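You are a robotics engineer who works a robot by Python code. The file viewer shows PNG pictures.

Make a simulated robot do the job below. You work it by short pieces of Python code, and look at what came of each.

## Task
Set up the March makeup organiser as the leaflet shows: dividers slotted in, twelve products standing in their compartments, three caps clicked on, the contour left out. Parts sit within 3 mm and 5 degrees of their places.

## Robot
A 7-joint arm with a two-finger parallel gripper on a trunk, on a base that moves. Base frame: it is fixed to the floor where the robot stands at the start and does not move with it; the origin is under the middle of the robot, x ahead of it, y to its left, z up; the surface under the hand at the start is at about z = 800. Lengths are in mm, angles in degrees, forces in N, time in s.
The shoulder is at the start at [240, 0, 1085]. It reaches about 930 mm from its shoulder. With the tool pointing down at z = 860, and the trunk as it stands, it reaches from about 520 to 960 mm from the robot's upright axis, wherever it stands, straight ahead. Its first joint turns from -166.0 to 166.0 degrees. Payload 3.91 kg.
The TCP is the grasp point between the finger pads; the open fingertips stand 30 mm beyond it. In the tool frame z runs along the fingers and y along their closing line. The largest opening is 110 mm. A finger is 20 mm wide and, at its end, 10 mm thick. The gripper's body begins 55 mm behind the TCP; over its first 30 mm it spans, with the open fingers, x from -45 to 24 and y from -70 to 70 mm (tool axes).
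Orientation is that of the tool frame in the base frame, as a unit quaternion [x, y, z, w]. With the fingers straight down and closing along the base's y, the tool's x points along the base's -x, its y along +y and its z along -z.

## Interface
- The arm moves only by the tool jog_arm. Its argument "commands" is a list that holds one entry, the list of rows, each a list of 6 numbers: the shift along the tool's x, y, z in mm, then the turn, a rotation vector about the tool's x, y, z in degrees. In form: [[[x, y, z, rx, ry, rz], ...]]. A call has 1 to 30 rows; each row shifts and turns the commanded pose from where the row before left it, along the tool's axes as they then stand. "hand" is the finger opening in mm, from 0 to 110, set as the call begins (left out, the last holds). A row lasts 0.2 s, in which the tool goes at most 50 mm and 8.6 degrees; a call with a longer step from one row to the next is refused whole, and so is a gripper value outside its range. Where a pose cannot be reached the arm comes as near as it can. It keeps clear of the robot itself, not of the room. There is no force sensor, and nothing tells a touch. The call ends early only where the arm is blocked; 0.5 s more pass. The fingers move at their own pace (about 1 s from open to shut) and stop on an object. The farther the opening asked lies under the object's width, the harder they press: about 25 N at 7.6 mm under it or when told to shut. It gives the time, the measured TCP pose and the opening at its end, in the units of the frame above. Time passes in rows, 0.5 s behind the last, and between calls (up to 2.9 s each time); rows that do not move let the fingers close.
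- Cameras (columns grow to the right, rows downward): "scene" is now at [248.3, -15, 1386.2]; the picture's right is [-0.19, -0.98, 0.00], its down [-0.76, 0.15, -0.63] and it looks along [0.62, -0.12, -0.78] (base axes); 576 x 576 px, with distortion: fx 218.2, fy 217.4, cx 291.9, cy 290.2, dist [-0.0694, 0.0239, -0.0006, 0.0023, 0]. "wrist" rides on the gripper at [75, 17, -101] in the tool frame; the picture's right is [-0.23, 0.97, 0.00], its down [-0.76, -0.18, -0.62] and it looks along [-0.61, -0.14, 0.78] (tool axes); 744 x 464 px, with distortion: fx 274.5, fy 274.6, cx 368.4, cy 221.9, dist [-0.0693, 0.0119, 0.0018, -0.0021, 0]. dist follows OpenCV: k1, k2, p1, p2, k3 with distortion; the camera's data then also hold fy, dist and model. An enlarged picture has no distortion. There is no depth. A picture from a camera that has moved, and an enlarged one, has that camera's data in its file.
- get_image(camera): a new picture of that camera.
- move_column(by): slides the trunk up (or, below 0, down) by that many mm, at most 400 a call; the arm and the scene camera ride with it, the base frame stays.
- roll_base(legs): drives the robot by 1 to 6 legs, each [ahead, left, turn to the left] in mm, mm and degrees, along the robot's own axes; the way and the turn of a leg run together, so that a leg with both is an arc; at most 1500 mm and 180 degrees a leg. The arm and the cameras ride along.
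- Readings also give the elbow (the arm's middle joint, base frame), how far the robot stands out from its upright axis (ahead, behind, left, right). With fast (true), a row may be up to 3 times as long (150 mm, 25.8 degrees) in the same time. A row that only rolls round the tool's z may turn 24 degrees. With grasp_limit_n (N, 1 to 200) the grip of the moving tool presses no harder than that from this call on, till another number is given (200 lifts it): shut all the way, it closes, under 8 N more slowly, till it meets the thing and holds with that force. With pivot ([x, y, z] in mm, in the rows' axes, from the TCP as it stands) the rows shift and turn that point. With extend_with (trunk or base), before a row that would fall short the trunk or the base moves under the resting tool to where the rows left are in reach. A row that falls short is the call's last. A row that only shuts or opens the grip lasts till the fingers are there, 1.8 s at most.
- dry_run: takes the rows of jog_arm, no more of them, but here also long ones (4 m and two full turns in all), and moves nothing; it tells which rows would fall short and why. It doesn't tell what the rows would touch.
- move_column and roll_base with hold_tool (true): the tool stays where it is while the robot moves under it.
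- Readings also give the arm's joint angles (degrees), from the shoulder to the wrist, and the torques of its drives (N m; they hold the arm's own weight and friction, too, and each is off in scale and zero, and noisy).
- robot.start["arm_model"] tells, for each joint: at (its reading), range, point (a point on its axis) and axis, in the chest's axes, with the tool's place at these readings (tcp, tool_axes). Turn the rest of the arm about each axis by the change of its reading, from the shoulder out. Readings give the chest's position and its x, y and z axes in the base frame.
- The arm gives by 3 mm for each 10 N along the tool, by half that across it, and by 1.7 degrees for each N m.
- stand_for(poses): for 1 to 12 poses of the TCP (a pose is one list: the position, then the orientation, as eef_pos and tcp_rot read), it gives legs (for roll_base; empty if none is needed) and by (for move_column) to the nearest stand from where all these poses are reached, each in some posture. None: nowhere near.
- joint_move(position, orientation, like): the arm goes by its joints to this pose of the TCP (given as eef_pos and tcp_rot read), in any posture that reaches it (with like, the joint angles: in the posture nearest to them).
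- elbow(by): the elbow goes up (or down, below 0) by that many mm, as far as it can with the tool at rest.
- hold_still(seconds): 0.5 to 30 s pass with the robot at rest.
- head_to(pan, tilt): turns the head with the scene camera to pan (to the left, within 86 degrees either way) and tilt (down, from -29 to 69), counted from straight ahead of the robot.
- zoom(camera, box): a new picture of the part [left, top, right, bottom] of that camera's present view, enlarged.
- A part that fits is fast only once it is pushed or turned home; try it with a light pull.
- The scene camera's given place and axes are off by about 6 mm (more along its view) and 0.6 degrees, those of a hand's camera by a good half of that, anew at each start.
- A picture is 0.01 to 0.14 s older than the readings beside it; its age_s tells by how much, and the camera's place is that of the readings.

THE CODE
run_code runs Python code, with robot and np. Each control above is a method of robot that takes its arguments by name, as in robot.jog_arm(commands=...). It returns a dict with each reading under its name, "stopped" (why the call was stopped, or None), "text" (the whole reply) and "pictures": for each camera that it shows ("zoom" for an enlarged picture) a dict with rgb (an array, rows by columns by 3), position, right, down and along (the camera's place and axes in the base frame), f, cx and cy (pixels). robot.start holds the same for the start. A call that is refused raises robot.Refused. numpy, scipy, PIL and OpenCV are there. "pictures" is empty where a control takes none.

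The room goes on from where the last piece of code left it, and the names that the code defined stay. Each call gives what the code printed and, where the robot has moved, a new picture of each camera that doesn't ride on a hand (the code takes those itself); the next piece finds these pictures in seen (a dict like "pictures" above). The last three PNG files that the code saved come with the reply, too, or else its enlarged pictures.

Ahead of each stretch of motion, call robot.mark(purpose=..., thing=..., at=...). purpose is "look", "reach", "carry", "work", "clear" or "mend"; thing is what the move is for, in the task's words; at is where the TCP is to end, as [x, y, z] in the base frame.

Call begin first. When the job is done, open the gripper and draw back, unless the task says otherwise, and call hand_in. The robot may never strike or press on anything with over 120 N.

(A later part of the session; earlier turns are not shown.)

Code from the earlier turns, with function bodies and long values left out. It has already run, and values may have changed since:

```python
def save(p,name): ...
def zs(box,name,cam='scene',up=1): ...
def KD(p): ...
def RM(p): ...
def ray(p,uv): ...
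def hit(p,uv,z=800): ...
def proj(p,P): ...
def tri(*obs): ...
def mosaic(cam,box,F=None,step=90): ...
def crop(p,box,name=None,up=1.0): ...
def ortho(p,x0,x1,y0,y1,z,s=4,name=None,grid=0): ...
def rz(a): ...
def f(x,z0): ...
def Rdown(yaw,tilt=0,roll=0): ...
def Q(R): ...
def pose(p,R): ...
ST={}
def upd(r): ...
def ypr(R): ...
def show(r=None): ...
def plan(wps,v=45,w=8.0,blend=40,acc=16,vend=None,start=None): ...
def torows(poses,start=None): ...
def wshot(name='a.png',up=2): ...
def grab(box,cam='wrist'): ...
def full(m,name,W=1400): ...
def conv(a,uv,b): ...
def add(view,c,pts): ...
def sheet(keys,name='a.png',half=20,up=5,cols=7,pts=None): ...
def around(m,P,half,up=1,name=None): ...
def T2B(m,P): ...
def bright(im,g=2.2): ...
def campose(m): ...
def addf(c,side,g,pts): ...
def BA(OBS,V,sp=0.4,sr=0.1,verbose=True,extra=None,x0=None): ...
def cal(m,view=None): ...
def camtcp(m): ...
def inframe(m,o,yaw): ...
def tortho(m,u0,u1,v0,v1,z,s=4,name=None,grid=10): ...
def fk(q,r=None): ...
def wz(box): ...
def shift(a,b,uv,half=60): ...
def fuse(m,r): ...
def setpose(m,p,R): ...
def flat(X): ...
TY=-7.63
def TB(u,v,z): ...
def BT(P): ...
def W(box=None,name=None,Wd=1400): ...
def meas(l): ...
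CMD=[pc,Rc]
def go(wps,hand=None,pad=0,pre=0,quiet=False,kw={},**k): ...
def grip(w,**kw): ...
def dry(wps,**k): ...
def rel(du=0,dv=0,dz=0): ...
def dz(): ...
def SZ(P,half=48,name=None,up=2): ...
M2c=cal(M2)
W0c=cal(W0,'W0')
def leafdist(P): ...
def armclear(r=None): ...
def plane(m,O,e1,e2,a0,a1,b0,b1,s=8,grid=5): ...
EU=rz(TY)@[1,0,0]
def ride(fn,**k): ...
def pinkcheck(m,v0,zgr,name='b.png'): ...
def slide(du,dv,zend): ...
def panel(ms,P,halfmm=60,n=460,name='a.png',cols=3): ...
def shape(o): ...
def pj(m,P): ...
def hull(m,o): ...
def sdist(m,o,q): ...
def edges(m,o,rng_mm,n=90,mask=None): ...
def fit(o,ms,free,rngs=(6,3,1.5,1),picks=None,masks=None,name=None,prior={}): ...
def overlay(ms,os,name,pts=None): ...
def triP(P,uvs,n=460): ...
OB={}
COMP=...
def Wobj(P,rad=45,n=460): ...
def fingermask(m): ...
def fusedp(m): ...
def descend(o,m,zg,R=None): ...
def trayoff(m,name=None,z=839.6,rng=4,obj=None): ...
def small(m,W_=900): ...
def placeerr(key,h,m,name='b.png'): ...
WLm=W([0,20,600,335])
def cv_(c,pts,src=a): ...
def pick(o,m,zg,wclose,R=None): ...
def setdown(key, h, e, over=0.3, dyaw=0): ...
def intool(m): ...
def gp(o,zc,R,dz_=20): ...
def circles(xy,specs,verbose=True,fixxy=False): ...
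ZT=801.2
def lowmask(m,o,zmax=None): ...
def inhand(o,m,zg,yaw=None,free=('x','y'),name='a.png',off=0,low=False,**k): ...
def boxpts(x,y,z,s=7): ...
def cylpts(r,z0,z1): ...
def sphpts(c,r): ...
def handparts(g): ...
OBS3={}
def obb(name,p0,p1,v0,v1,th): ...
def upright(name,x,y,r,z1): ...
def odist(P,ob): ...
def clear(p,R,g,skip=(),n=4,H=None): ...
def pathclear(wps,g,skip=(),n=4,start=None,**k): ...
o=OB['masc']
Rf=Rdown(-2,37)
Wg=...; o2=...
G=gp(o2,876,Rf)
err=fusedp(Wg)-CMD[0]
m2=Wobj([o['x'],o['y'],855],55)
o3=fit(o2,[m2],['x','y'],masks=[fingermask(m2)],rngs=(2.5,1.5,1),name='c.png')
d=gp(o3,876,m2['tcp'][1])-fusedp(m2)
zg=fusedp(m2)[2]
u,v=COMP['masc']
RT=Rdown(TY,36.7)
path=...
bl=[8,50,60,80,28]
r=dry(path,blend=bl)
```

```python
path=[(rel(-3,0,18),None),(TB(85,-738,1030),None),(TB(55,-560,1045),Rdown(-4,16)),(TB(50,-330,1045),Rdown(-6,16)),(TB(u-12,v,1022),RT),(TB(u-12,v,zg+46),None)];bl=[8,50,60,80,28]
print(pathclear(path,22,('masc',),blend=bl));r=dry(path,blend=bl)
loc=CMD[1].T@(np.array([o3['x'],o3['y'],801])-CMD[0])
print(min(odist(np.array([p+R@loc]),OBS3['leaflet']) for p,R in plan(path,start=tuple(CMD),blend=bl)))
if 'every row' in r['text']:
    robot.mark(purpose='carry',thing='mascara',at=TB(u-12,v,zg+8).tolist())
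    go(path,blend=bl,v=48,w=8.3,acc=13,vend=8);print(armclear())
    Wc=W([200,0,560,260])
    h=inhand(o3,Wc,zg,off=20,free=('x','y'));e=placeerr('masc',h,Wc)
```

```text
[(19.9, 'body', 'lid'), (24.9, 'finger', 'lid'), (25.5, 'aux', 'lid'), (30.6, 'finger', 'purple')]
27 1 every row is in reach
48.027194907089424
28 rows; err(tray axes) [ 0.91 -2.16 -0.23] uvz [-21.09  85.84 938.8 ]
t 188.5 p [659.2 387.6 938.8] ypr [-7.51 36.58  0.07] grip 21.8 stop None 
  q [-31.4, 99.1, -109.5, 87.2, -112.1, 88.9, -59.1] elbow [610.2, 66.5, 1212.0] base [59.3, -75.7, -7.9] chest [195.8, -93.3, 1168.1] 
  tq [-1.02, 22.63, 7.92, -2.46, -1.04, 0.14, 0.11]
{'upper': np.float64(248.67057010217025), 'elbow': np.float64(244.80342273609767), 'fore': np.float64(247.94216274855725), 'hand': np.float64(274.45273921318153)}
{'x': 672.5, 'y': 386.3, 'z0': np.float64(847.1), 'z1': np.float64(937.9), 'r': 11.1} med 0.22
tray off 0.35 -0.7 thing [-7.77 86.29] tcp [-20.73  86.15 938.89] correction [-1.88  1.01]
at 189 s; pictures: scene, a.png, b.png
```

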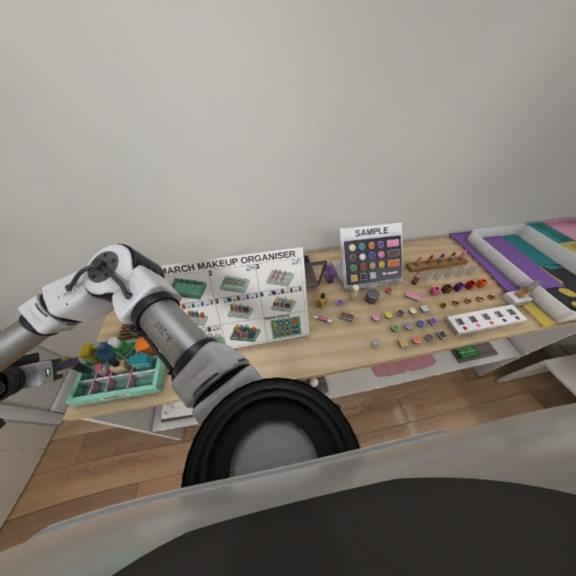

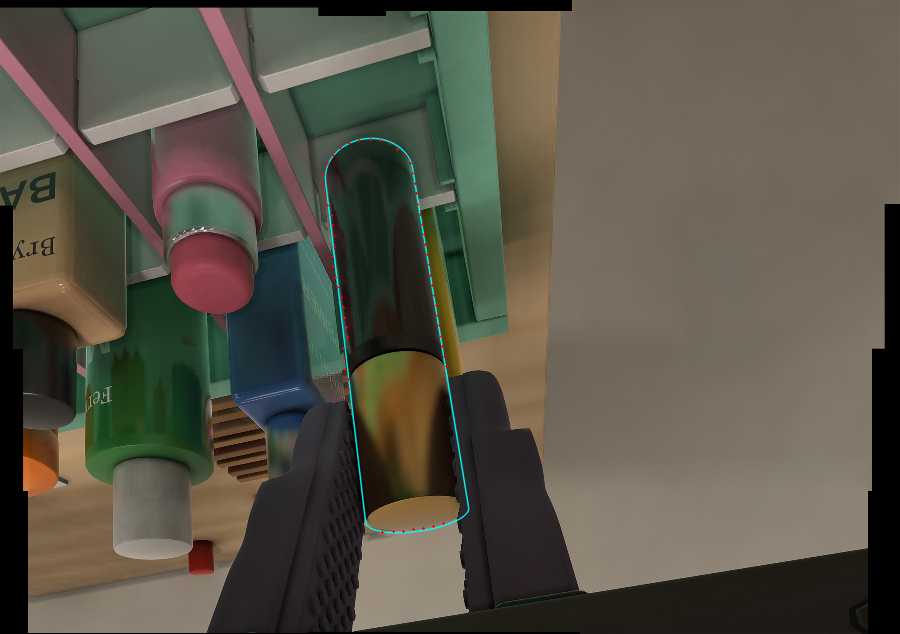

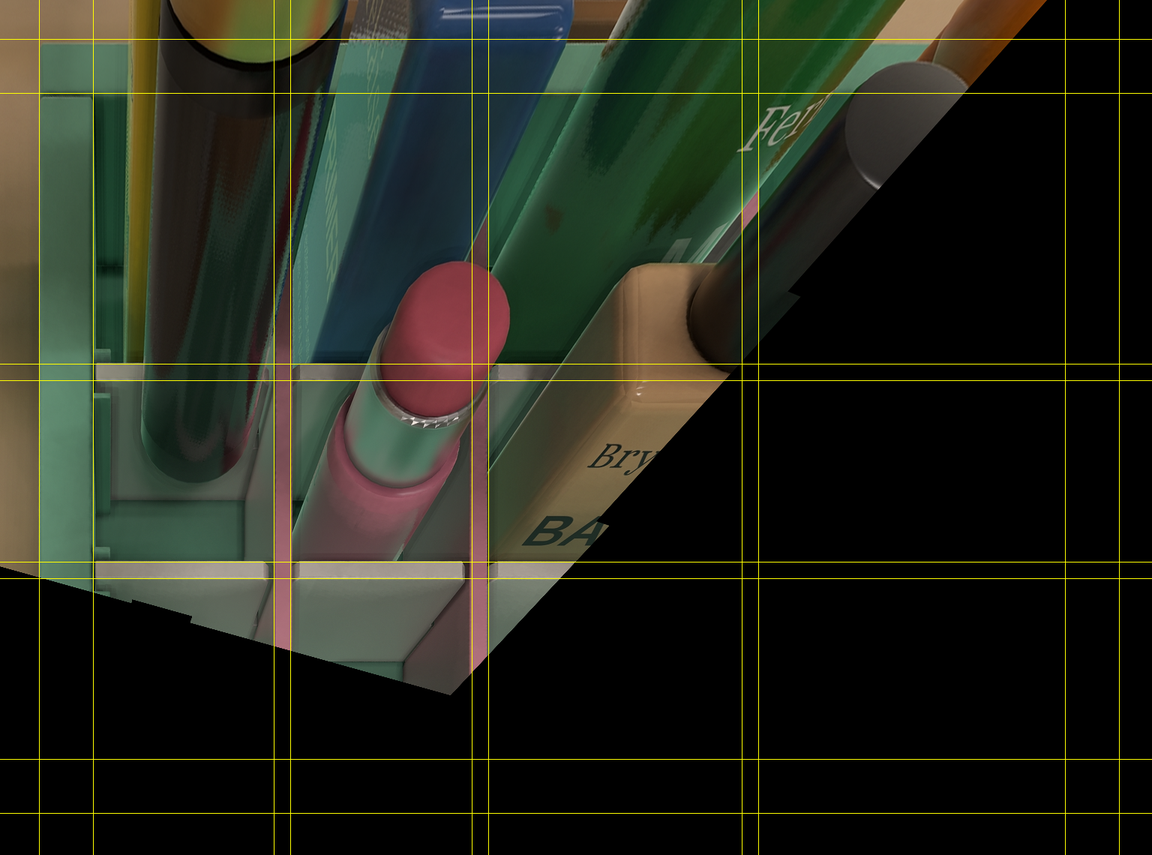

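```python
m=setdown('masc',h,np.array([-1.5,1.0]))
S9=SZ([790,-430,830],48,None,2)
P7=panel([S9,M2c,WLm],[828,-463,830],halfmm=60,name='a.png')
P8=panel([S9,M2c,W0c],[720,-382,830],halfmm=50,name='b.png')
```

```text
6 rows; err(tray axes) [ 1.35 -1.29  1.85] uvz [-22.15  87.71 902.6 ]
t 190.0 p [658.4 389.6 902.6] ypr [-7.55 36.42  0.19] grip 21.8 stop None 
  q [-32.6, 96.1, -112.0, 85.8, -114.4, 86.8, -57.4] elbow [606.1, 73.9, 1191.7] base [59.3, -75.7, -7.9] chest [195.8, -93.3, 1168.1] 
  tq [-0.27, 22.81, 7.81, -1.75, -1.02, 0.14, 0.21]
tray 1.2 0.05 tcp-in-tray [-23.57  87.84 902.23] dz 1.8473473210100337 rise over grasp 9.202806490919443
at 190 s; pictures: scene, a.png, b.png
```

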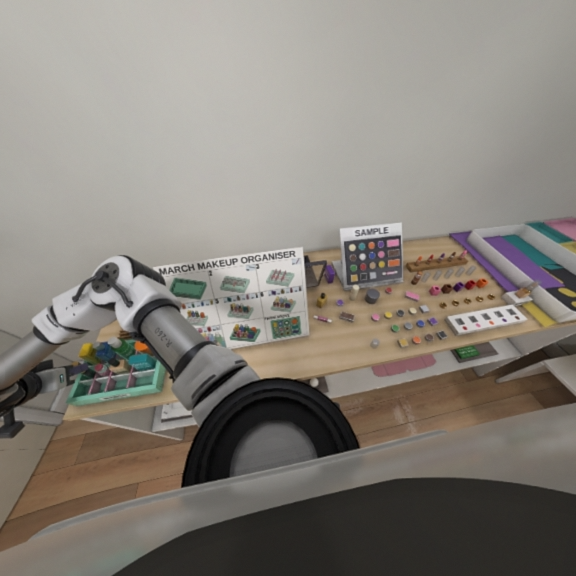

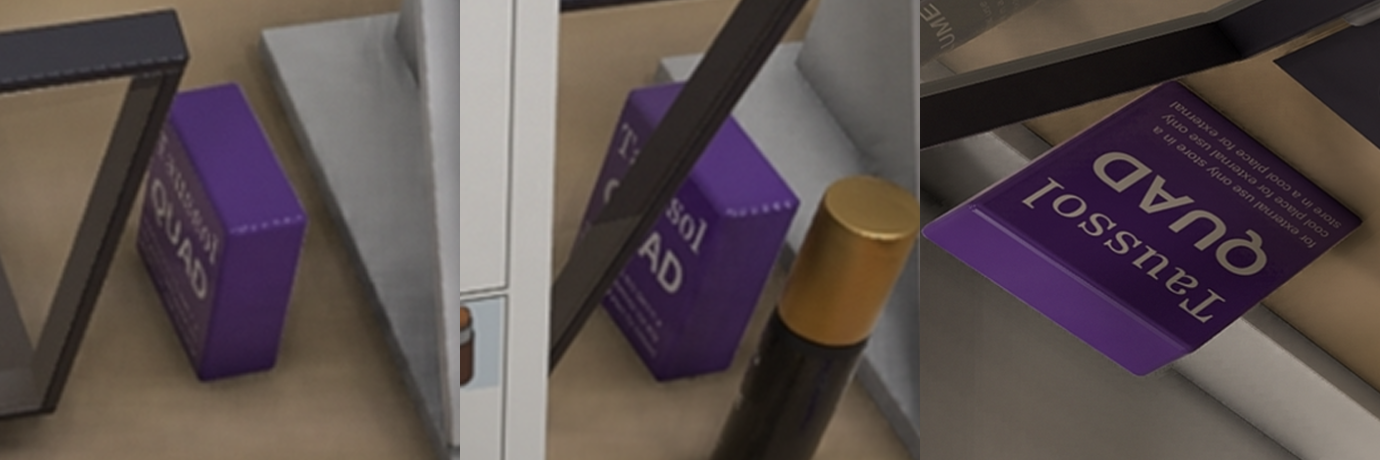

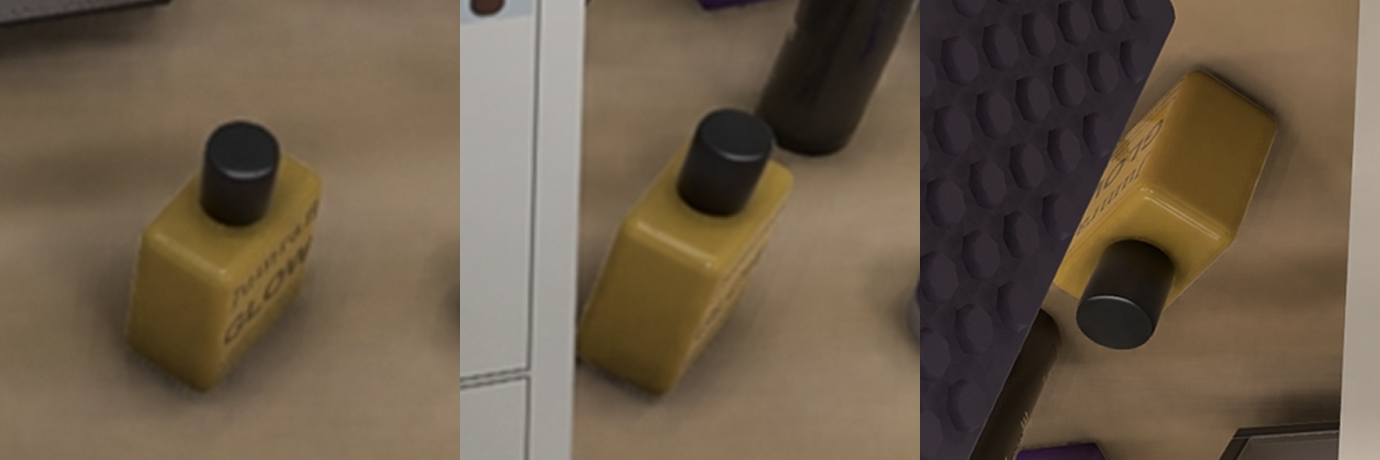

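```python
OB['purple']=fit(dict(x=828,y=-460,z0=ZT,z1=860,a=22,b=51,yaw=-92,k=1.2),P7,['x','y','z1','a','b','yaw'],picks=[[(238,84),(178,93),(305,210),(290,290),(272,370),(200,381),(168,310),(138,240)],[(170,90),(208,84),(337,200),(300,290),(270,370),(200,381)],[(257,80),(350,150),(443,218),(360,285),(222,376),(110,305),(2,232),(130,150)]],rngs=(1.5,1),name='a.png')
OB['gold']=fit(dict(x=719.9,y=-381.6,z0=ZT,z1=842,a=22,b=39,yaw=40,k=2),P8,['x','y','z1','a','b','yaw'],picks=[[(128,342),(165,368),(207,392),(255,345),(305,275),(323,185),(290,155),(170,200),(140,240)],[(122,358),(195,396),(250,330),(334,180),(165,222)],[(275,70),(358,120),(335,190),(310,247),(270,285),(140,280)]],rngs=(1.5,1),name='b.png');OB['gold']['top']=859
o=OB['purple'];print(BT([o['x'],o['y'],0]))
OBS3.pop('masc',None)
for yaw in(o['yaw'],o['yaw']+180):
  for t in(-20,-10,0,10,20):
    R=Rdown(yaw,t);print('wide',round(yaw),t,clear(gp(o,o['z1']-7,R),R,64,('purple',),3))
for t in(0,30,40,50,60):
    R=Rdown(o['yaw']+90,t);print('narrow',t,clear(gp(o,o['z1']-8,R),R,34,('purple',),3))
```

```text
{'x': 828.3, 'y': -459.4, 'z0': 801.2, 'z1': 859.2, 'a': 20.6, 'b': 51.2, 'yaw': -93.8, 'k': 1.2} med 0.13
{'x': 718.1, 'y': -380.2, 'z0': 801.2, 'z1': 842.9, 'a': 23.1, 'b': 38.5, 'yaw': 32.5, 'k': 2} med 0.13
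[ 258.93 -731.23    0.  ]
wide -94 -20 [(-14.0, 'aux', 'samppal'), (-12.5, 'ring', 'samppal'), (-5.1, 'body', 'samppal')]
wide -94 -10 [(-5.6, 'aux', 'samppal'), (-2.8, 'aux', 'sample'), (-1.2, 'ring', 'samppal')]
wide -94 0 [(0.6, 'aux', 'sample'), (11.1, 'aux', 'samppal'), (18.1, 'ring', 'samppal')]
wide -94 10 [(13.2, 'body', 'lid'), (15.2, 'aux', 'sample'), (25.2, 'aux', 'samppal')]
wide -94 20 [(-5.1, 'body', 'lid'), (18.9, 'finger', 'lid'), (19.0, 'ring', 'lid')]
wide 86 -20 [(-5.1, 'body', 'lid'), (18.9, 'finger', 'lid'), (18.9, 'ring', 'lid')]
wide 86 -10 [(13.2, 'body', 'lid'), (22.1, 'cam', 'samppal'), (24.5, 'aux', 'lid')]
wide 86 0 [(12.9, 'cam', 'samppal'), (18.2, 'ring', 'samppal'), (21.5, 'body', 'sample')]
wide 86 10 [(0.3, 'ring', 'samppal'), (1.2, 'cam', 'samppal'), (3.3, 'body', 'sample')]
wide 86 20 [(-13.5, 'ring', 'samppal'), (-12.7, 'cam', 'samppal'), (-5.1, 'body', 'samppal')]
narrow 0 [(-8.9, 'body', 'samppal'), (-0.7, 'body', 'sample'), (6.9, 'finger', 'sample')]
narrow 30 [(-5.2, 'body', 'lid'), (3.5, 'body', 'samppal'), (9.9, 'finger', 'sample')]
narrow 40 [(-5.2, 'body', 'lid'), (9.6, 'finger', 'sample'), (10.8, 'body', 'samppal')]
narrow 50 [(-5.5, 'body', 'lid'), (9.4, 'finger', 'sample'), (10.1, 'cam', 'gold')]
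narrow 60 [(-5.3, 'body', 'lid'), (7.8, 'cam', 'gold'), (9.1, 'finger', 'sample')]
at 190 s; pictures: a.png, b.png
```

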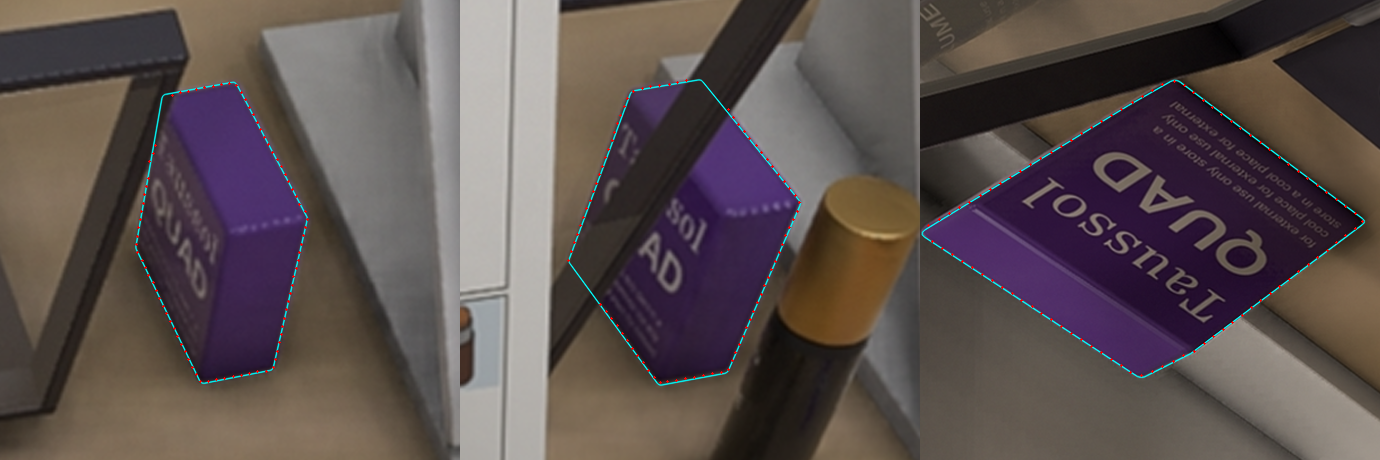

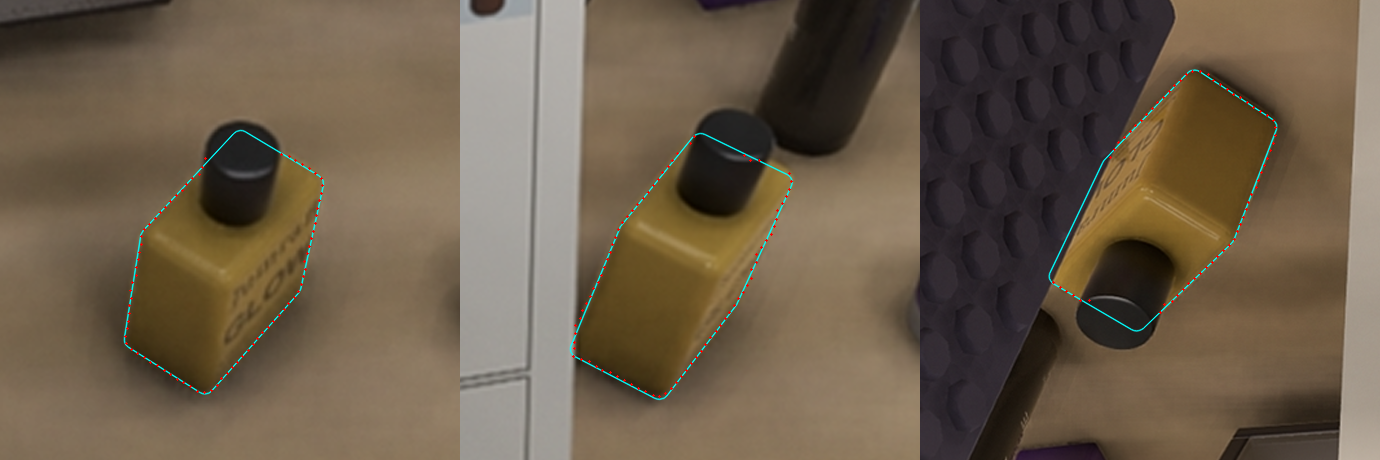

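```python
Rf=Rdown(o['yaw'],9);G=gp(o,o['z1']-7,Rf)
hi=TB(295,-728,1135)
path=[(rel(-25,0,70),None),(TB(20,-120,1140),Rdown(-30,18)),(TB(170,-520,1150),Rdown(-72,10)),(hi,Rdown(o['yaw'],9))];bl=[25,90,90]
print(pathclear(path,64,blend=bl))
for mid in([G+[0,0,190],G+[0,0,70]],[G-190*Rf[:,2],G-70*Rf[:,2]],[G+[0,0,190]+10*EU,G+[0,0,70]+6*EU]):
    print(pathclear([(mid[0],Rf),(mid[1],Rf),(G,Rf)],64,('purple',),start=(hi,Rf),v=15))
r=dry(path+[(G+[0,0,190],Rf),(G,Rf)],blend=bl+[1,1])
if 'every row' in r['text']:
    robot.mark(purpose='clear',thing='mascara',at=rel(-25,0,70).tolist())
    grip(31)
    go(path[:1],v=35,acc=12,vend=30,quiet=True)
    robot.mark(purpose='reach',thing='purple quad palette',at=G.tolist())
    go(path[1:],hand=66,blend=bl[1:],v=48,w=8.3,acc=20,vend=14);print(armclear())
    WS=W([150,0,700,290],'b.png',1500);sz=SZ(TB(0,0,850),48,'c.png',2)
```

```text
[(47.6, 'finger', 'leaflet'), (84.1, 'body', 'wall'), (91.9, 'wrist', 'wall'), (98.5, 'finger', 'wall')]
[(13.7, 'aux', 'sample'), (15.2, 'body', 'lid'), (23.7, 'aux', 'samppal'), (29.0, 'ring', 'lid')]
[(12.9, 'body', 'lid'), (13.7, 'aux', 'sample'), (23.7, 'aux', 'samppal'), (28.5, 'finger', 'lid')]
[(13.7, 'aux', 'sample'), (15.2, 'body', 'lid'), (23.7, 'aux', 'samppal'), (29.0, 'ring', 'lid')]
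16 2 every row is in reach
grip 30.7 t 190.8 uvz [-22.05  87.73 902.6 ] d [ 1.45 -1.27  1.85] None
23 rows; err(tray axes) [-1.62 -2.44  0.8 ] uvz [ 293.38 -730.44 1135.8 ]
t 197.1 p [ 862.5 -463.2 1135.8] ypr [-94.13   9.18  -0.24] grip 65.6 stop None 
  q [48.4, 104.8, -86.9, 51.5, -89.5, 101.8, -91.1] elbow [517.6, -377.7, 1258.9] base [59.2, -75.7, -7.9] chest [193.8, -92.9, 1165.8] 
  tq [-0.37, 25.45, 5.95, -1.84, -0.58, -0.24, 0.12]
{'upper': np.float64(323.5725847529312), 'elbow': np.float64(286.4343941166725), 'fore': np.float64(274.11051045630694), 'hand': np.float64(197.28091222887073)}
at 197 s; pictures: scene, b.png, c.png
```

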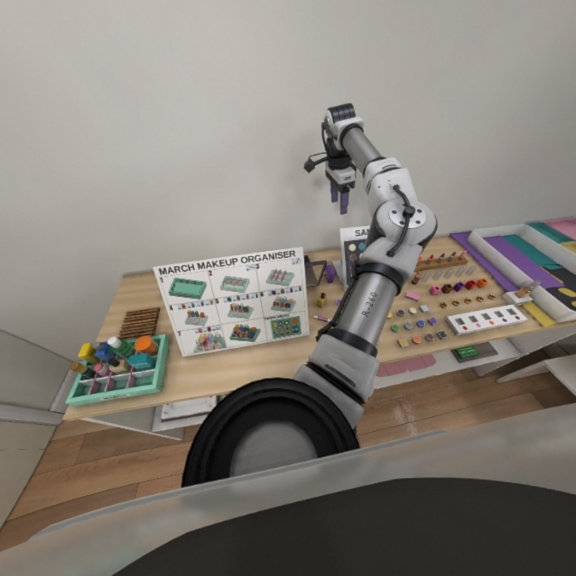

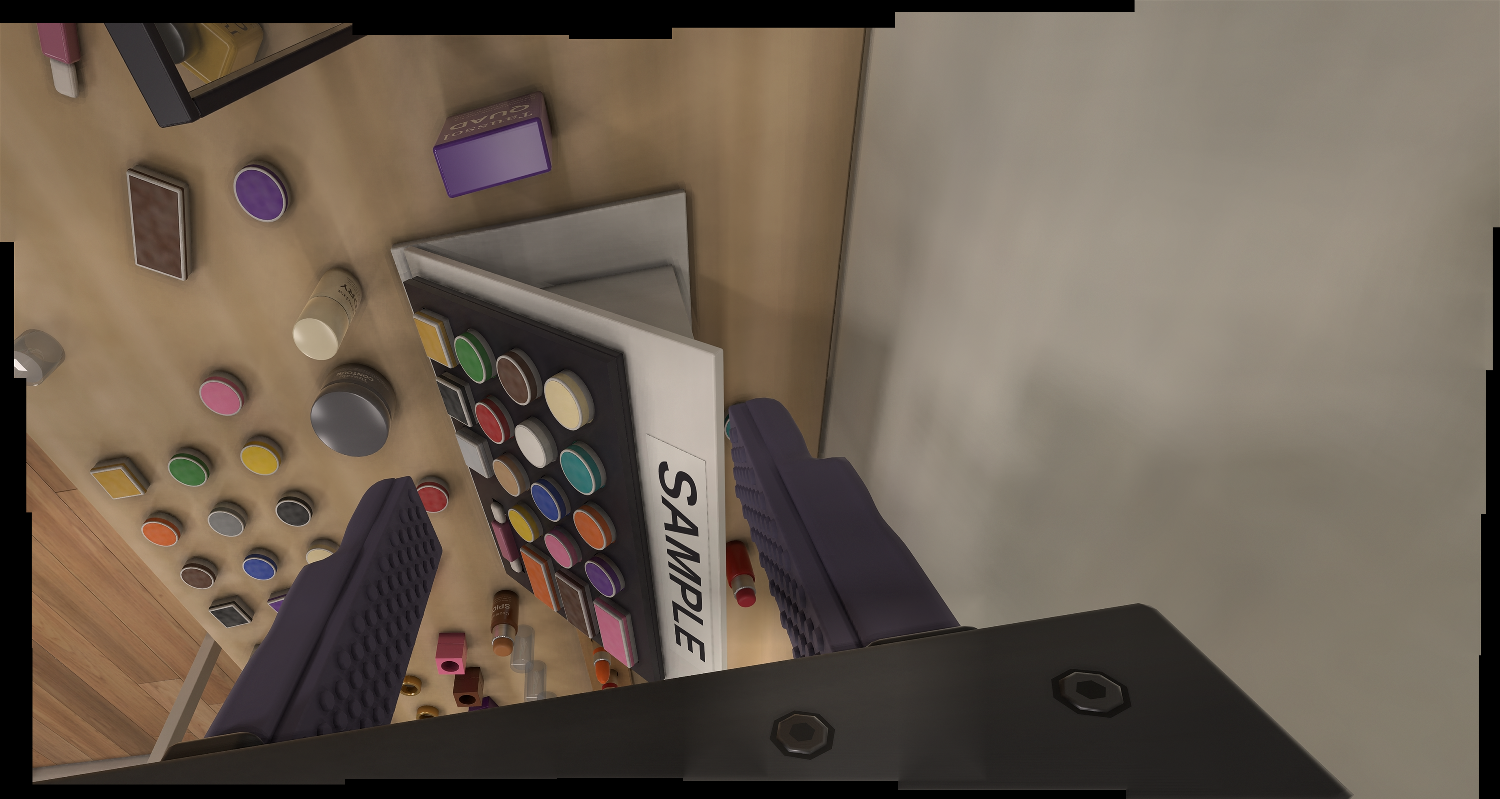

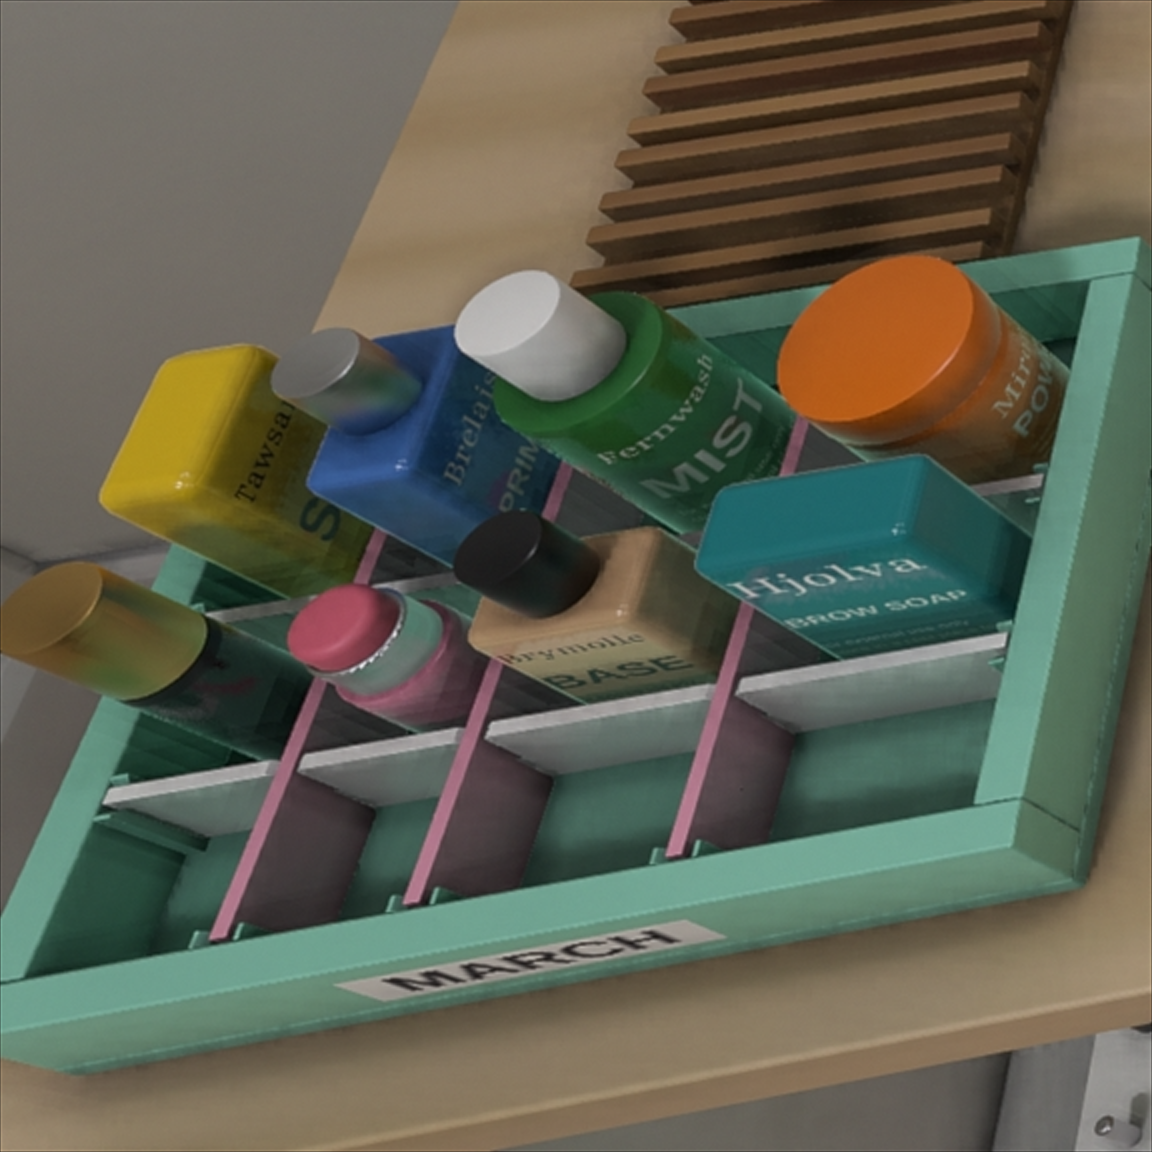

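```python
mm=W(None,'a.png')
```

```text
at 197 s; pictures: a.png
```

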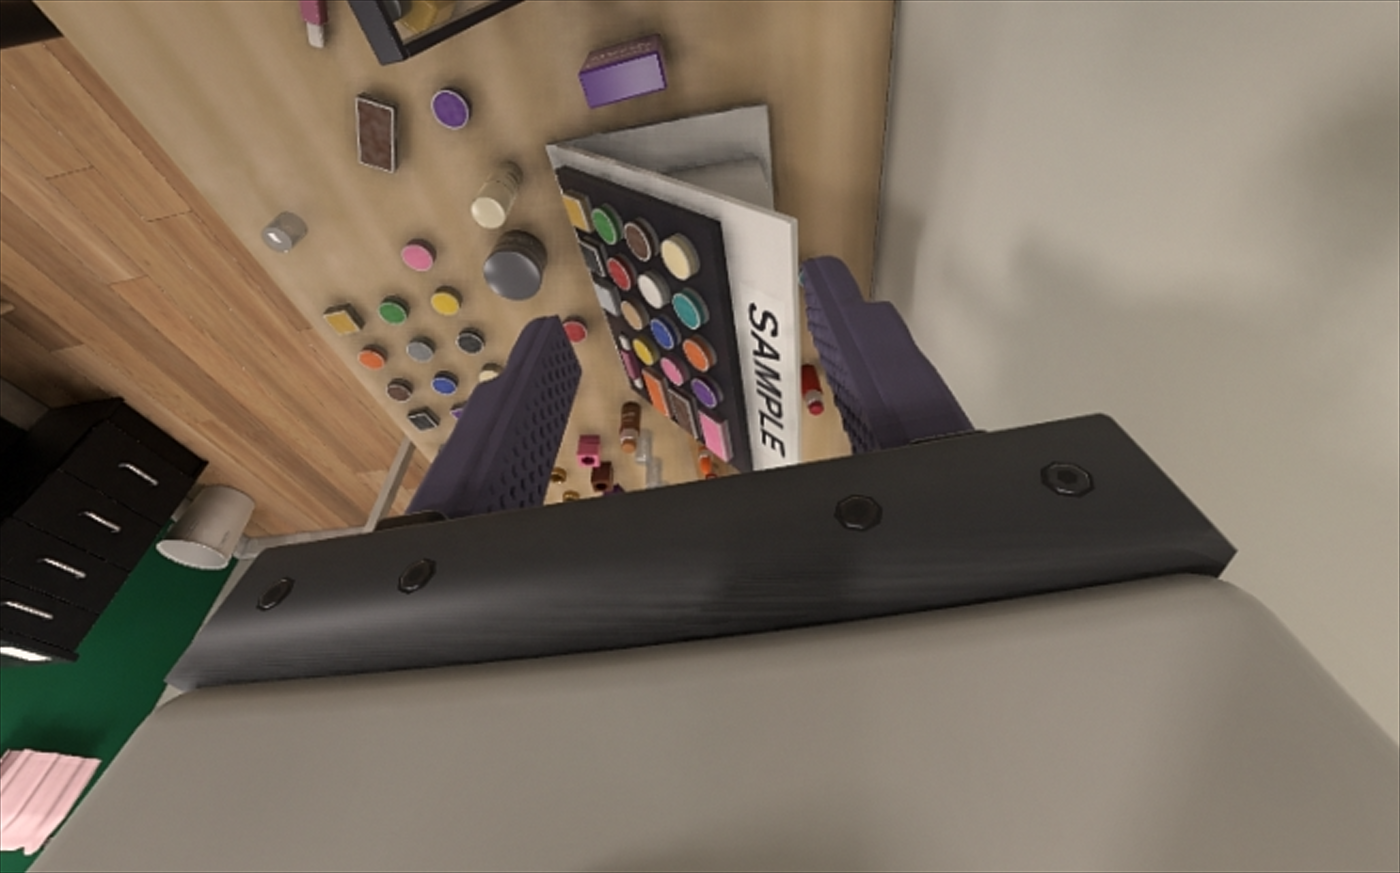

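```python
Zr=W([400,185,462,228],'a.png',1000)
Zb=W([290,200,400,269],'b.png',1200)
print(Zr['rgb'].shape,Zb['rgb'].shape)
Zp=Wobj([o['x'],o['y'],835],48)
o2=fit(o,[Zp],['x','y','yaw'],name='c.png')
```

```text
(462, 744, 3) (462, 744, 3)
{'x': 829.3, 'y': -458.2, 'z0': 801.2, 'z1': 859.2, 'a': 20.6, 'b': 51.2, 'yaw': -94.7, 'k': 1.2} med 0.12
at 197 s; pictures: a.png, b.png, c.png
```

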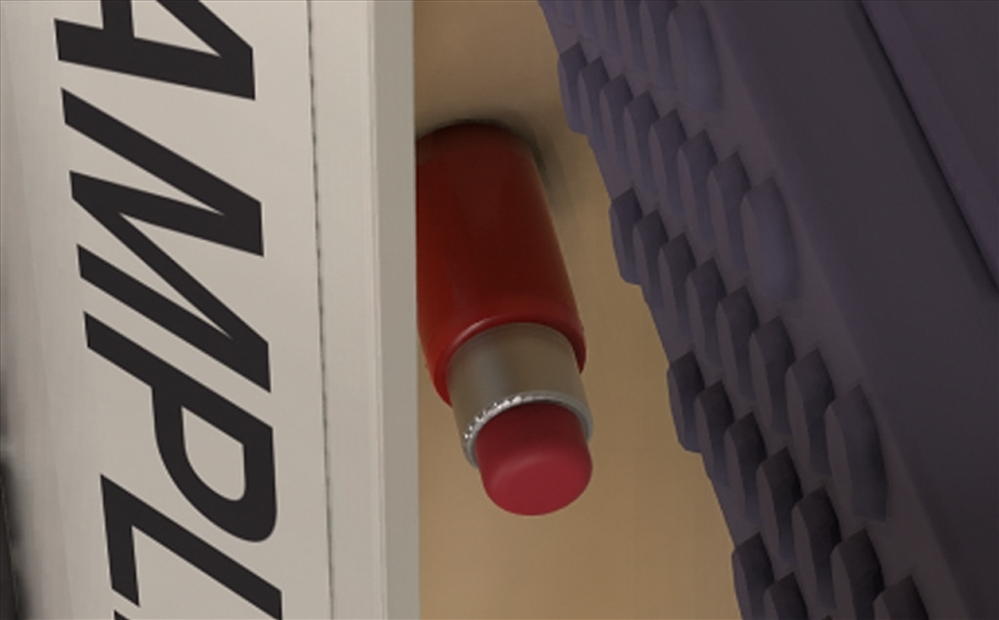

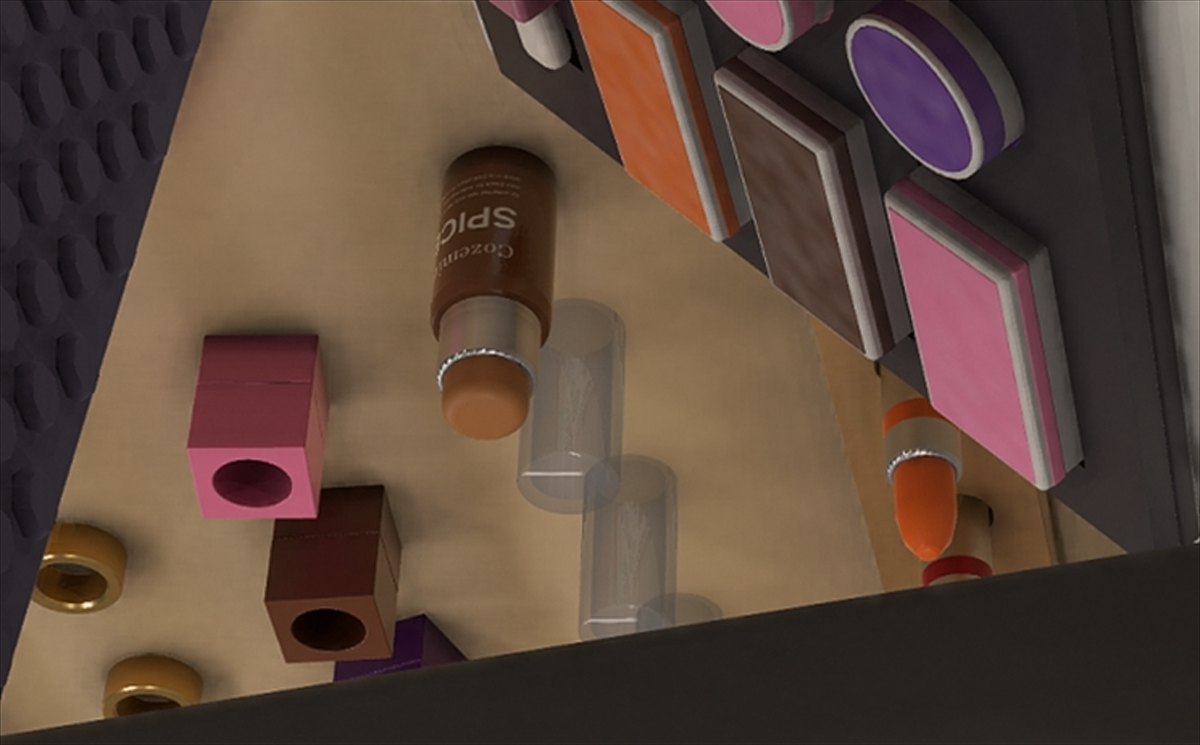

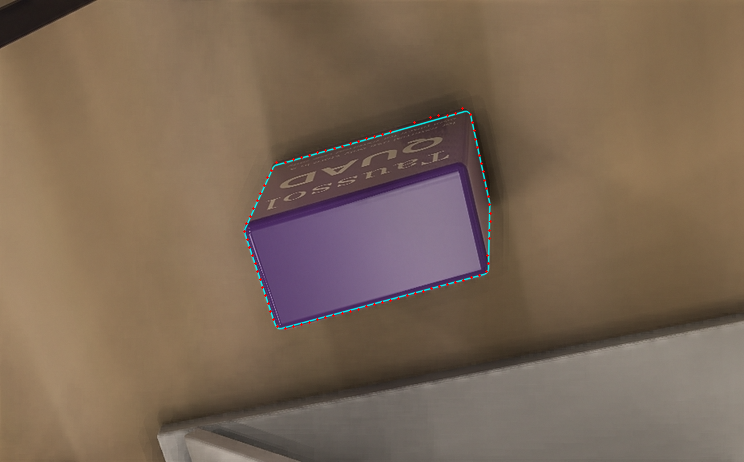

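```python
k=744/1000
A=lambda L,k:[(x*k,y*k) for x,y in L]
b0=hit(Zr,(475*k,165*k),801);print(b0,BT(b0))
xyR,sR=circles(b0[:2],{'base':(801,10.8,[(Zr,A([(420,139),(445,125),(470,120),(495,123),(520,138)],k))]),
 'sh':(843,10.8,[(Zr,A([(437,390),(584,345),(585,365),(430,365)],k))]),
 'col':(857,8.7,[(Zr,A([(462,440),(475,412),(500,398),(530,393),(565,398),(588,413),(593,430),(468,460)],k))])})
print(BT([*xyR,0]))
k=744/1200
b1=hit(Zb,(500*k,180*k),801);print(b1,BT(b1))
xyB,sB=circles(b1[:2],{'base':(801,11,[(Zb,A([(446,172),(465,153),(497,146),(530,152),(553,172)],k))]),
 'sh':(843,11,[(Zb,A([(431,315),(433,335),(552,320),(547,340)],k))]),
 'col':(857,8.7,[(Zb,A([(437,380),(450,358),(485,348),(520,357),(535,380)],k))])})
print(BT([*xyB,0]))
OB['purple']=o=o2
Rf=Rdown(o['yaw'],9);G=gp(o,o['z1']-7,Rf)
wps=[(G+[0,0,190],Rf),(G+[0,0,60],Rf)]
print(pathclear(wps+[(G,Rf)],66,skip=('purple',)))
print(dry(wps+[(G,Rf)]))
```

```text
[ 907.   -794.42  801.  ] [  381.46 -1052.82   801.  ]
[ 903.85 -781.69] {'base': (815.44, 10.24), 'sh': (852.79, 10.39), 'col': (866.44, 8.53)} rms 0.24
[  376.65 -1040.62     0.  ]
[ 698.15 -788.87  801.  ] [  173.73 -1075.05   801.  ]
[ 699.66 -786.15] {'base': (805.28, 11.54), 'sh': (842.83, 11.94), 'col': (857.07, 9.43)} rms 0.09
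[  174.86 -1072.15     0.  ]
[(12.9, 'body', 'lid'), (14.5, 'aux', 'sample'), (25.1, 'aux', 'samppal'), (29.5, 'ring', 'lid')]
9 1 every row is in reach
{'stopped': None, 'text': 'every row is in reach', 'every row is in reach': '', 'pictures': {}}
at 197 s; pictures: scene
```

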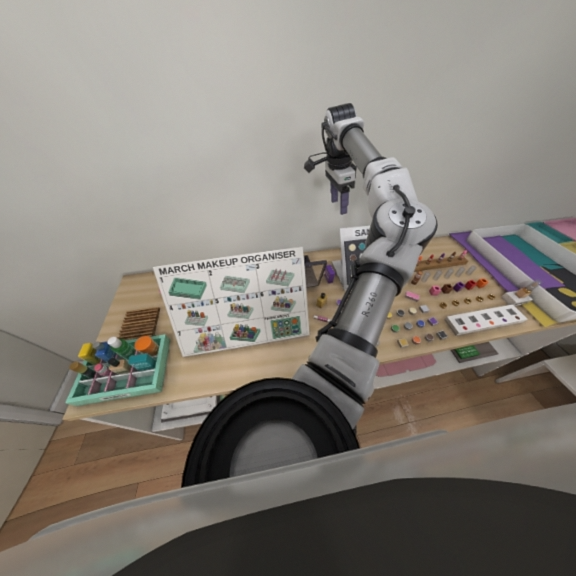

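```python
robot.mark(purpose='reach',thing='purple QUAD box',at=[float(x) for x in G])
go([(G+[0,0,190],Rf),(G+[0,0,55],Rf)],v=32,acc=12,vend=10)
Wg=Wobj([o['x'],o['y'],840],48)
o2=fit(o,[Wg],['x','y','yaw'],masks=[fingermask(Wg)],name='a.png')
print(fusedp(Wg),ypr(Wg['tcp'][1]),armclear())
print(clear(ST['p'],ST['R'],66,('purple',)))
W(None,'b.png');
```

```text
10 rows; err(tray axes) [-2.49 -2.06 -1.56] uvz [ 257.14 -728.83  925.4 ]
t 199.4 p [ 826.8 -456.8  925.4] ypr [-94.62   8.93  -0.13] grip 65.6 stop None 
  q [59.0, 88.6, -94.5, 72.1, -98.7, 86.9, -79.5] elbow [467.6, -426.0, 1155.7] base [59.3, -75.7, -7.9] chest [195.3, -94.1, 1169.9] 
  tq [-0.64, 24.06, 8.11, -0.44, -0.52, -0.22, 0.2]
{'x': 829.9, 'y': -458.6, 'z0': 801.2, 'z1': 859.2, 'a': 20.6, 'b': 51.2, 'yaw': -94.5, 'k': 1.2} med 0.13
[ 826.61 -457.03  925.45] [-94.59   8.96  -0.12] {'upper': np.float64(325.0667026602645), 'elbow': np.float64(241.68990122218483), 'fore': np.float64(142.41179935860455), 'hand': np.float64(142.54639588973356)}
[(21.1, 'body', 'lid'), (27.8, 'aux', 'samppal'), (35.3, 'finger', 'lid'), (35.5, 'body', 'sample')]
at 199 s; pictures: scene, a.png, b.png
```

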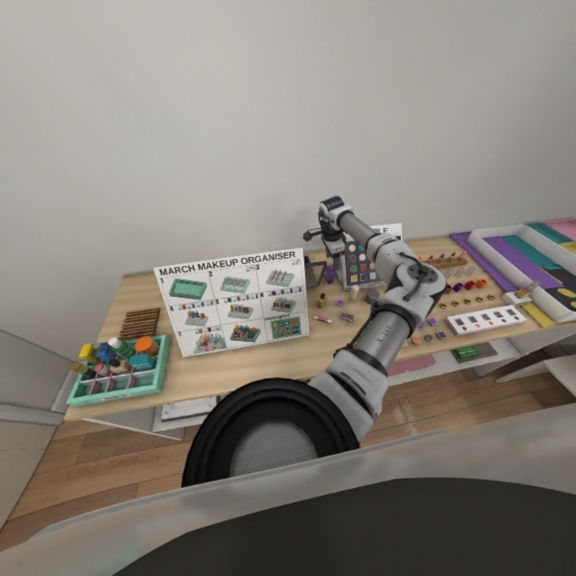

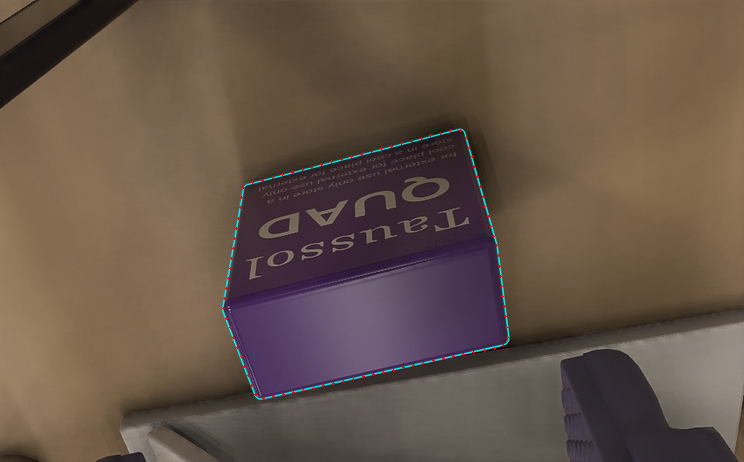

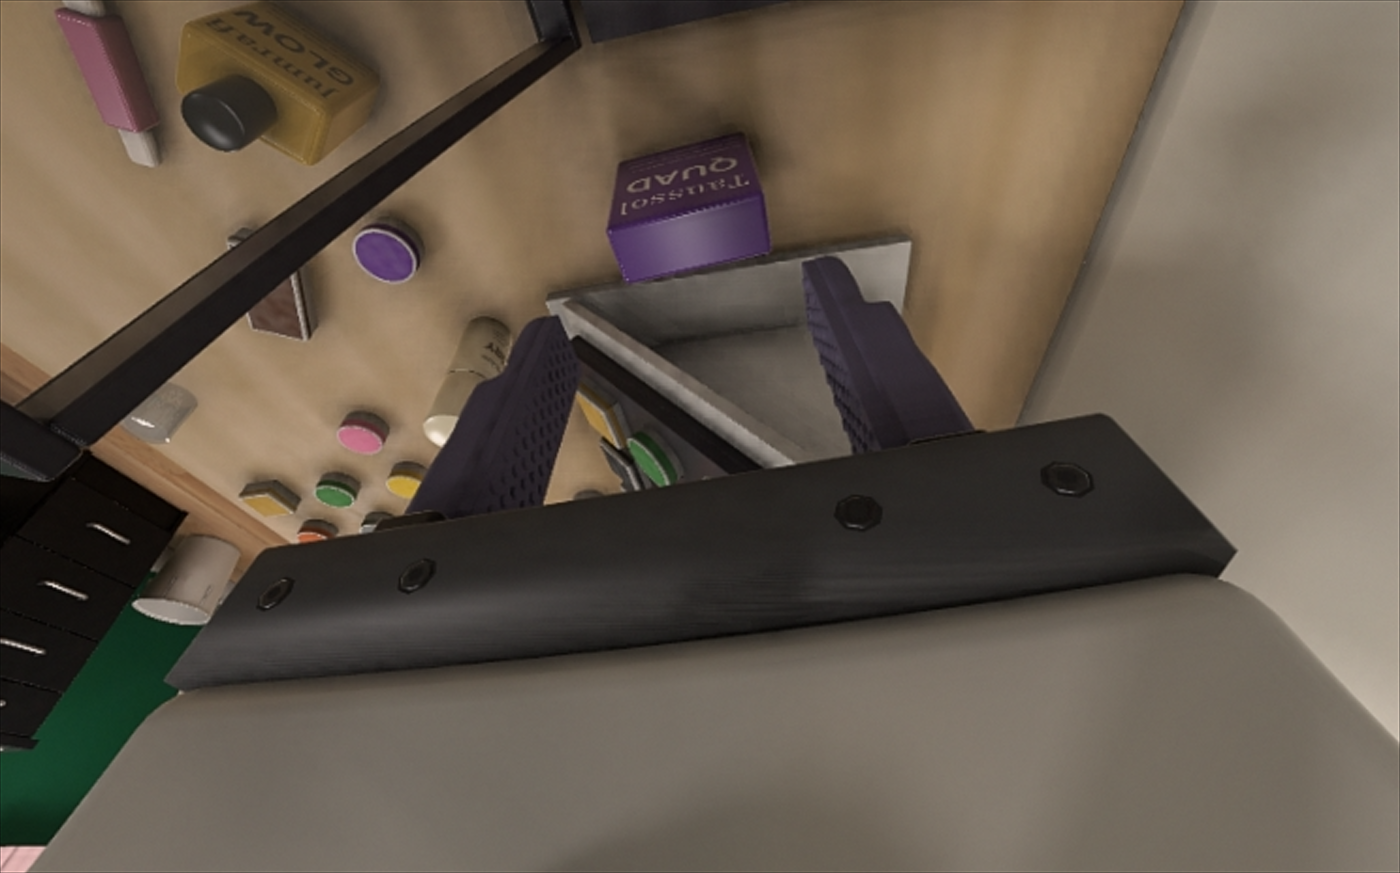

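```python
og=OB['gold'];Zg=Wobj([og['x'],og['y'],835],42)
og2=fit(og,[Zg],['x','y','yaw'],name='a.png')
H=handparts(66);print({k:(v.min(0).round(0).tolist(),v.max(0).round(0).tolist()) for k,v in H.items()})
o=o2;Rf=Rdown(o['yaw'],9);G=gp(o,o['z1']-7,Rf)
print(clear(G,Rf,66,('purple',),8))
descend(dict(o,x=G[0],y=G[1]),Wg,G[2],Rf)
m2=Wobj([o['x'],o['y'],o['z1']-15],48)
o3=fit(o,[m2],['x','y','yaw'],masks=[fingermask(m2)],rngs=(3,1.5,1),name='b.png')
d=gp(o3,o['z1']-7,Rf)-fusedp(m2);print('left',d,ypr(m2['tcp'][1]))
```

```text
{'x': 719.3, 'y': -379.7, 'z0': 801.2, 'z1': 842.9, 'a': 23.1, 'b': 38.5, 'yaw': 32.1, 'k': 2, 'top': 859} med 0.11
{'finger': ([-13.0, -53.0, -55.0], [13.0, 53.0, 31.0]), 'body': ([-24.0, -66.0, -100.0], [24.0, 66.0, -55.0]), 'aux': ([-45.0, -25.0, -92.0], [-22.0, 25.0, -55.0]), 'ring': ([-45.0, -45.0, -200.0], [45.0, 45.0, -100.0]), 'wrist': ([-61.0, -62.0, -267.0], [62.0, 62.0, -143.0]), 'cam': ([40.0, -9.0, -140.0], [111.0, 47.0, -84.0])}
[(13.4, 'body', 'lid'), (14.1, 'aux', 'sample'), (24.8, 'aux', 'samppal'), (30.1, 'ring', 'lid'), (30.7, 'finger', 'lid'), (30.8, 'finger', 'sample'), (34.4, 'body', 'sample'), (37.6, 'ring', 'samppal')]
6 rows; err(tray axes) [-0.47 -2.89 -1.77] uvz [ 262.43 -727.62  871.7 ]
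t 200.9 p [ 832.2 -456.3  871.7] ypr [-94.62   8.93  -0.13] grip 65.6 stop None 
  q [57.3, 84.6, -97.5, 69.2, -101.2, 82.6, -79.6] elbow [473.8, -419.1, 1132.6] base [59.3, -75.7, -7.9] chest [195.4, -94.2, 1169.9] 
  tq [-0.9, 23.73, 7.68, -0.83, -0.6, -0.15, 0.15]
{'x': 830.3, 'y': -459.0, 'z0': 801.2, 'z1': 859.2, 'a': 20.6, 'b': 51.2, 'yaw': -94.1, 'k': 1.2} med 0.15
left [-1.32 -0.03  0.45] [-94.6    8.94  -0.06]
at 201 s; pictures: scene, a.png, b.png
```

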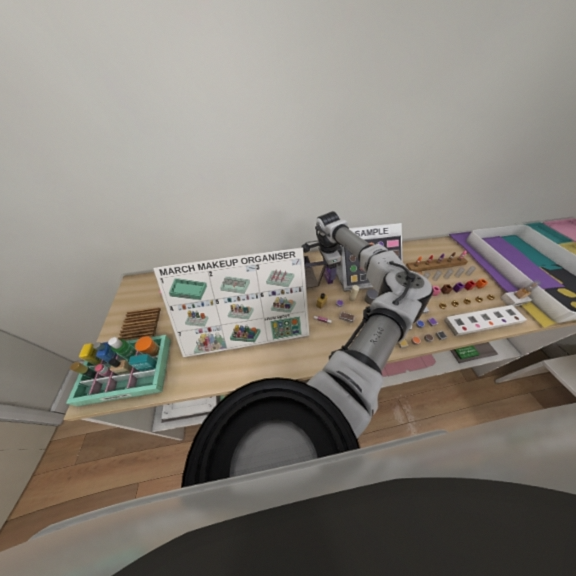

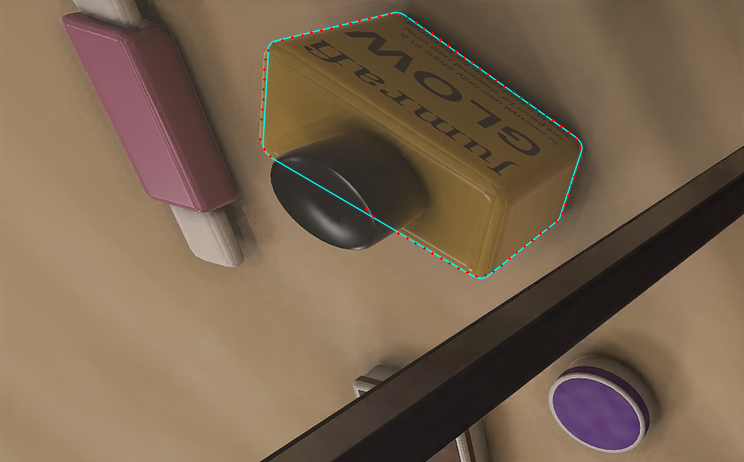

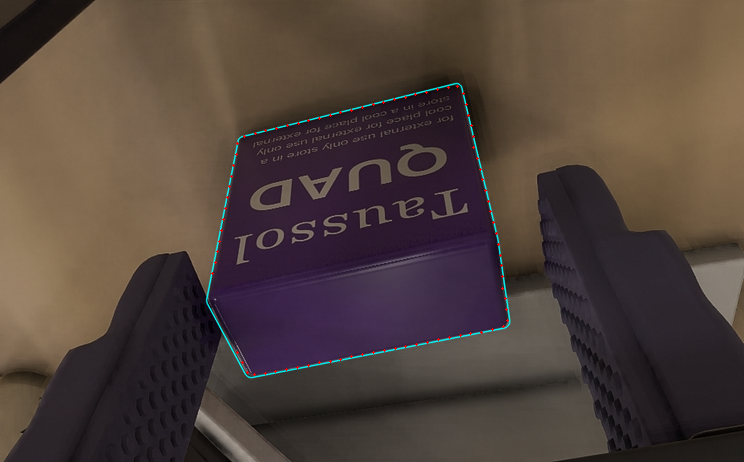

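```python
OB['gold']=og2
go([(CMD[0]+d*[1,1,0],None)],hand=43,pad=4,quiet=True);print('grip',ST['r']['gripper_width'])
m3=Wobj([o['x'],o['y'],o['z1']-15],48);zg=fusedp(m3)[2]
o4=fit(o3,[m3],['x','y','yaw'],masks=[fingermask(m3)],rngs=(3,1.5,1),name='b.png')
print(zg,np.array([o4['x'],o4['y'],0])-fusedp(m3),ypr(m3['tcp'][1]))
OBS3.pop('purple')
def heldclear(wps,r,hang,start=None,skip=(),n=3,**k):
    best={}
    a=np.radians(np.arange(0,360,30));ring=np.c_[r*np.cos(a),r*np.sin(a),0*a]
    Pt=np.vstack([ring-[0,0,h] for h in np.linspace(20,hang,5)])
    for p,R in plan(wps,start=start or tuple(CMD),**k):
        for nm,ob in OBS3.items():
            if nm not in skip: best[nm]=min(best.get(nm,1e9),round(float(odist(p+Pt,ob)),1))
    return sorted((d,k) for k,d in best.items())[:n]
Rp=Rdown(TY,9)
tgt=TB(-54-3.1,-74,zg+46)
wps=[(CMD[0]+[0,0,215],Rf),(TB(120,-690,1090),Rdown(-75,9)),(TB(20,-480,1070),Rdown(-40,9)),(TB(-57,-130,1010),Rp),(TB(-57,-74,975),Rp),(tgt,Rp)]
print(pathclear(wps,50,blend=40),heldclear(wps,28,72,blend=40));print(dry(wps,blend=40)['text'])
```

```text
grip 51.2
{'x': 830.7, 'y': -458.2, 'z0': 801.2, 'z1': 859.2, 'a': 20.6, 'b': 51.2, 'yaw': -93.4, 'k': 1.2} med 0.22
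872.0675304916015 [   0.03   -3.17 -872.07] [-94.57   8.97  -0.06]
[(12.5, 'body', 'lid'), (19.2, 'aux', 'sample'), (27.4, 'aux', 'samppal'), (31.8, 'finger', 'lid')] [(19.2, 'pal'), (22.3, 'sample'), (22.4, 'sampfoot')]
27 1 every row is in reach
every row is in reach
at 202 s; pictures: scene, b.png
```

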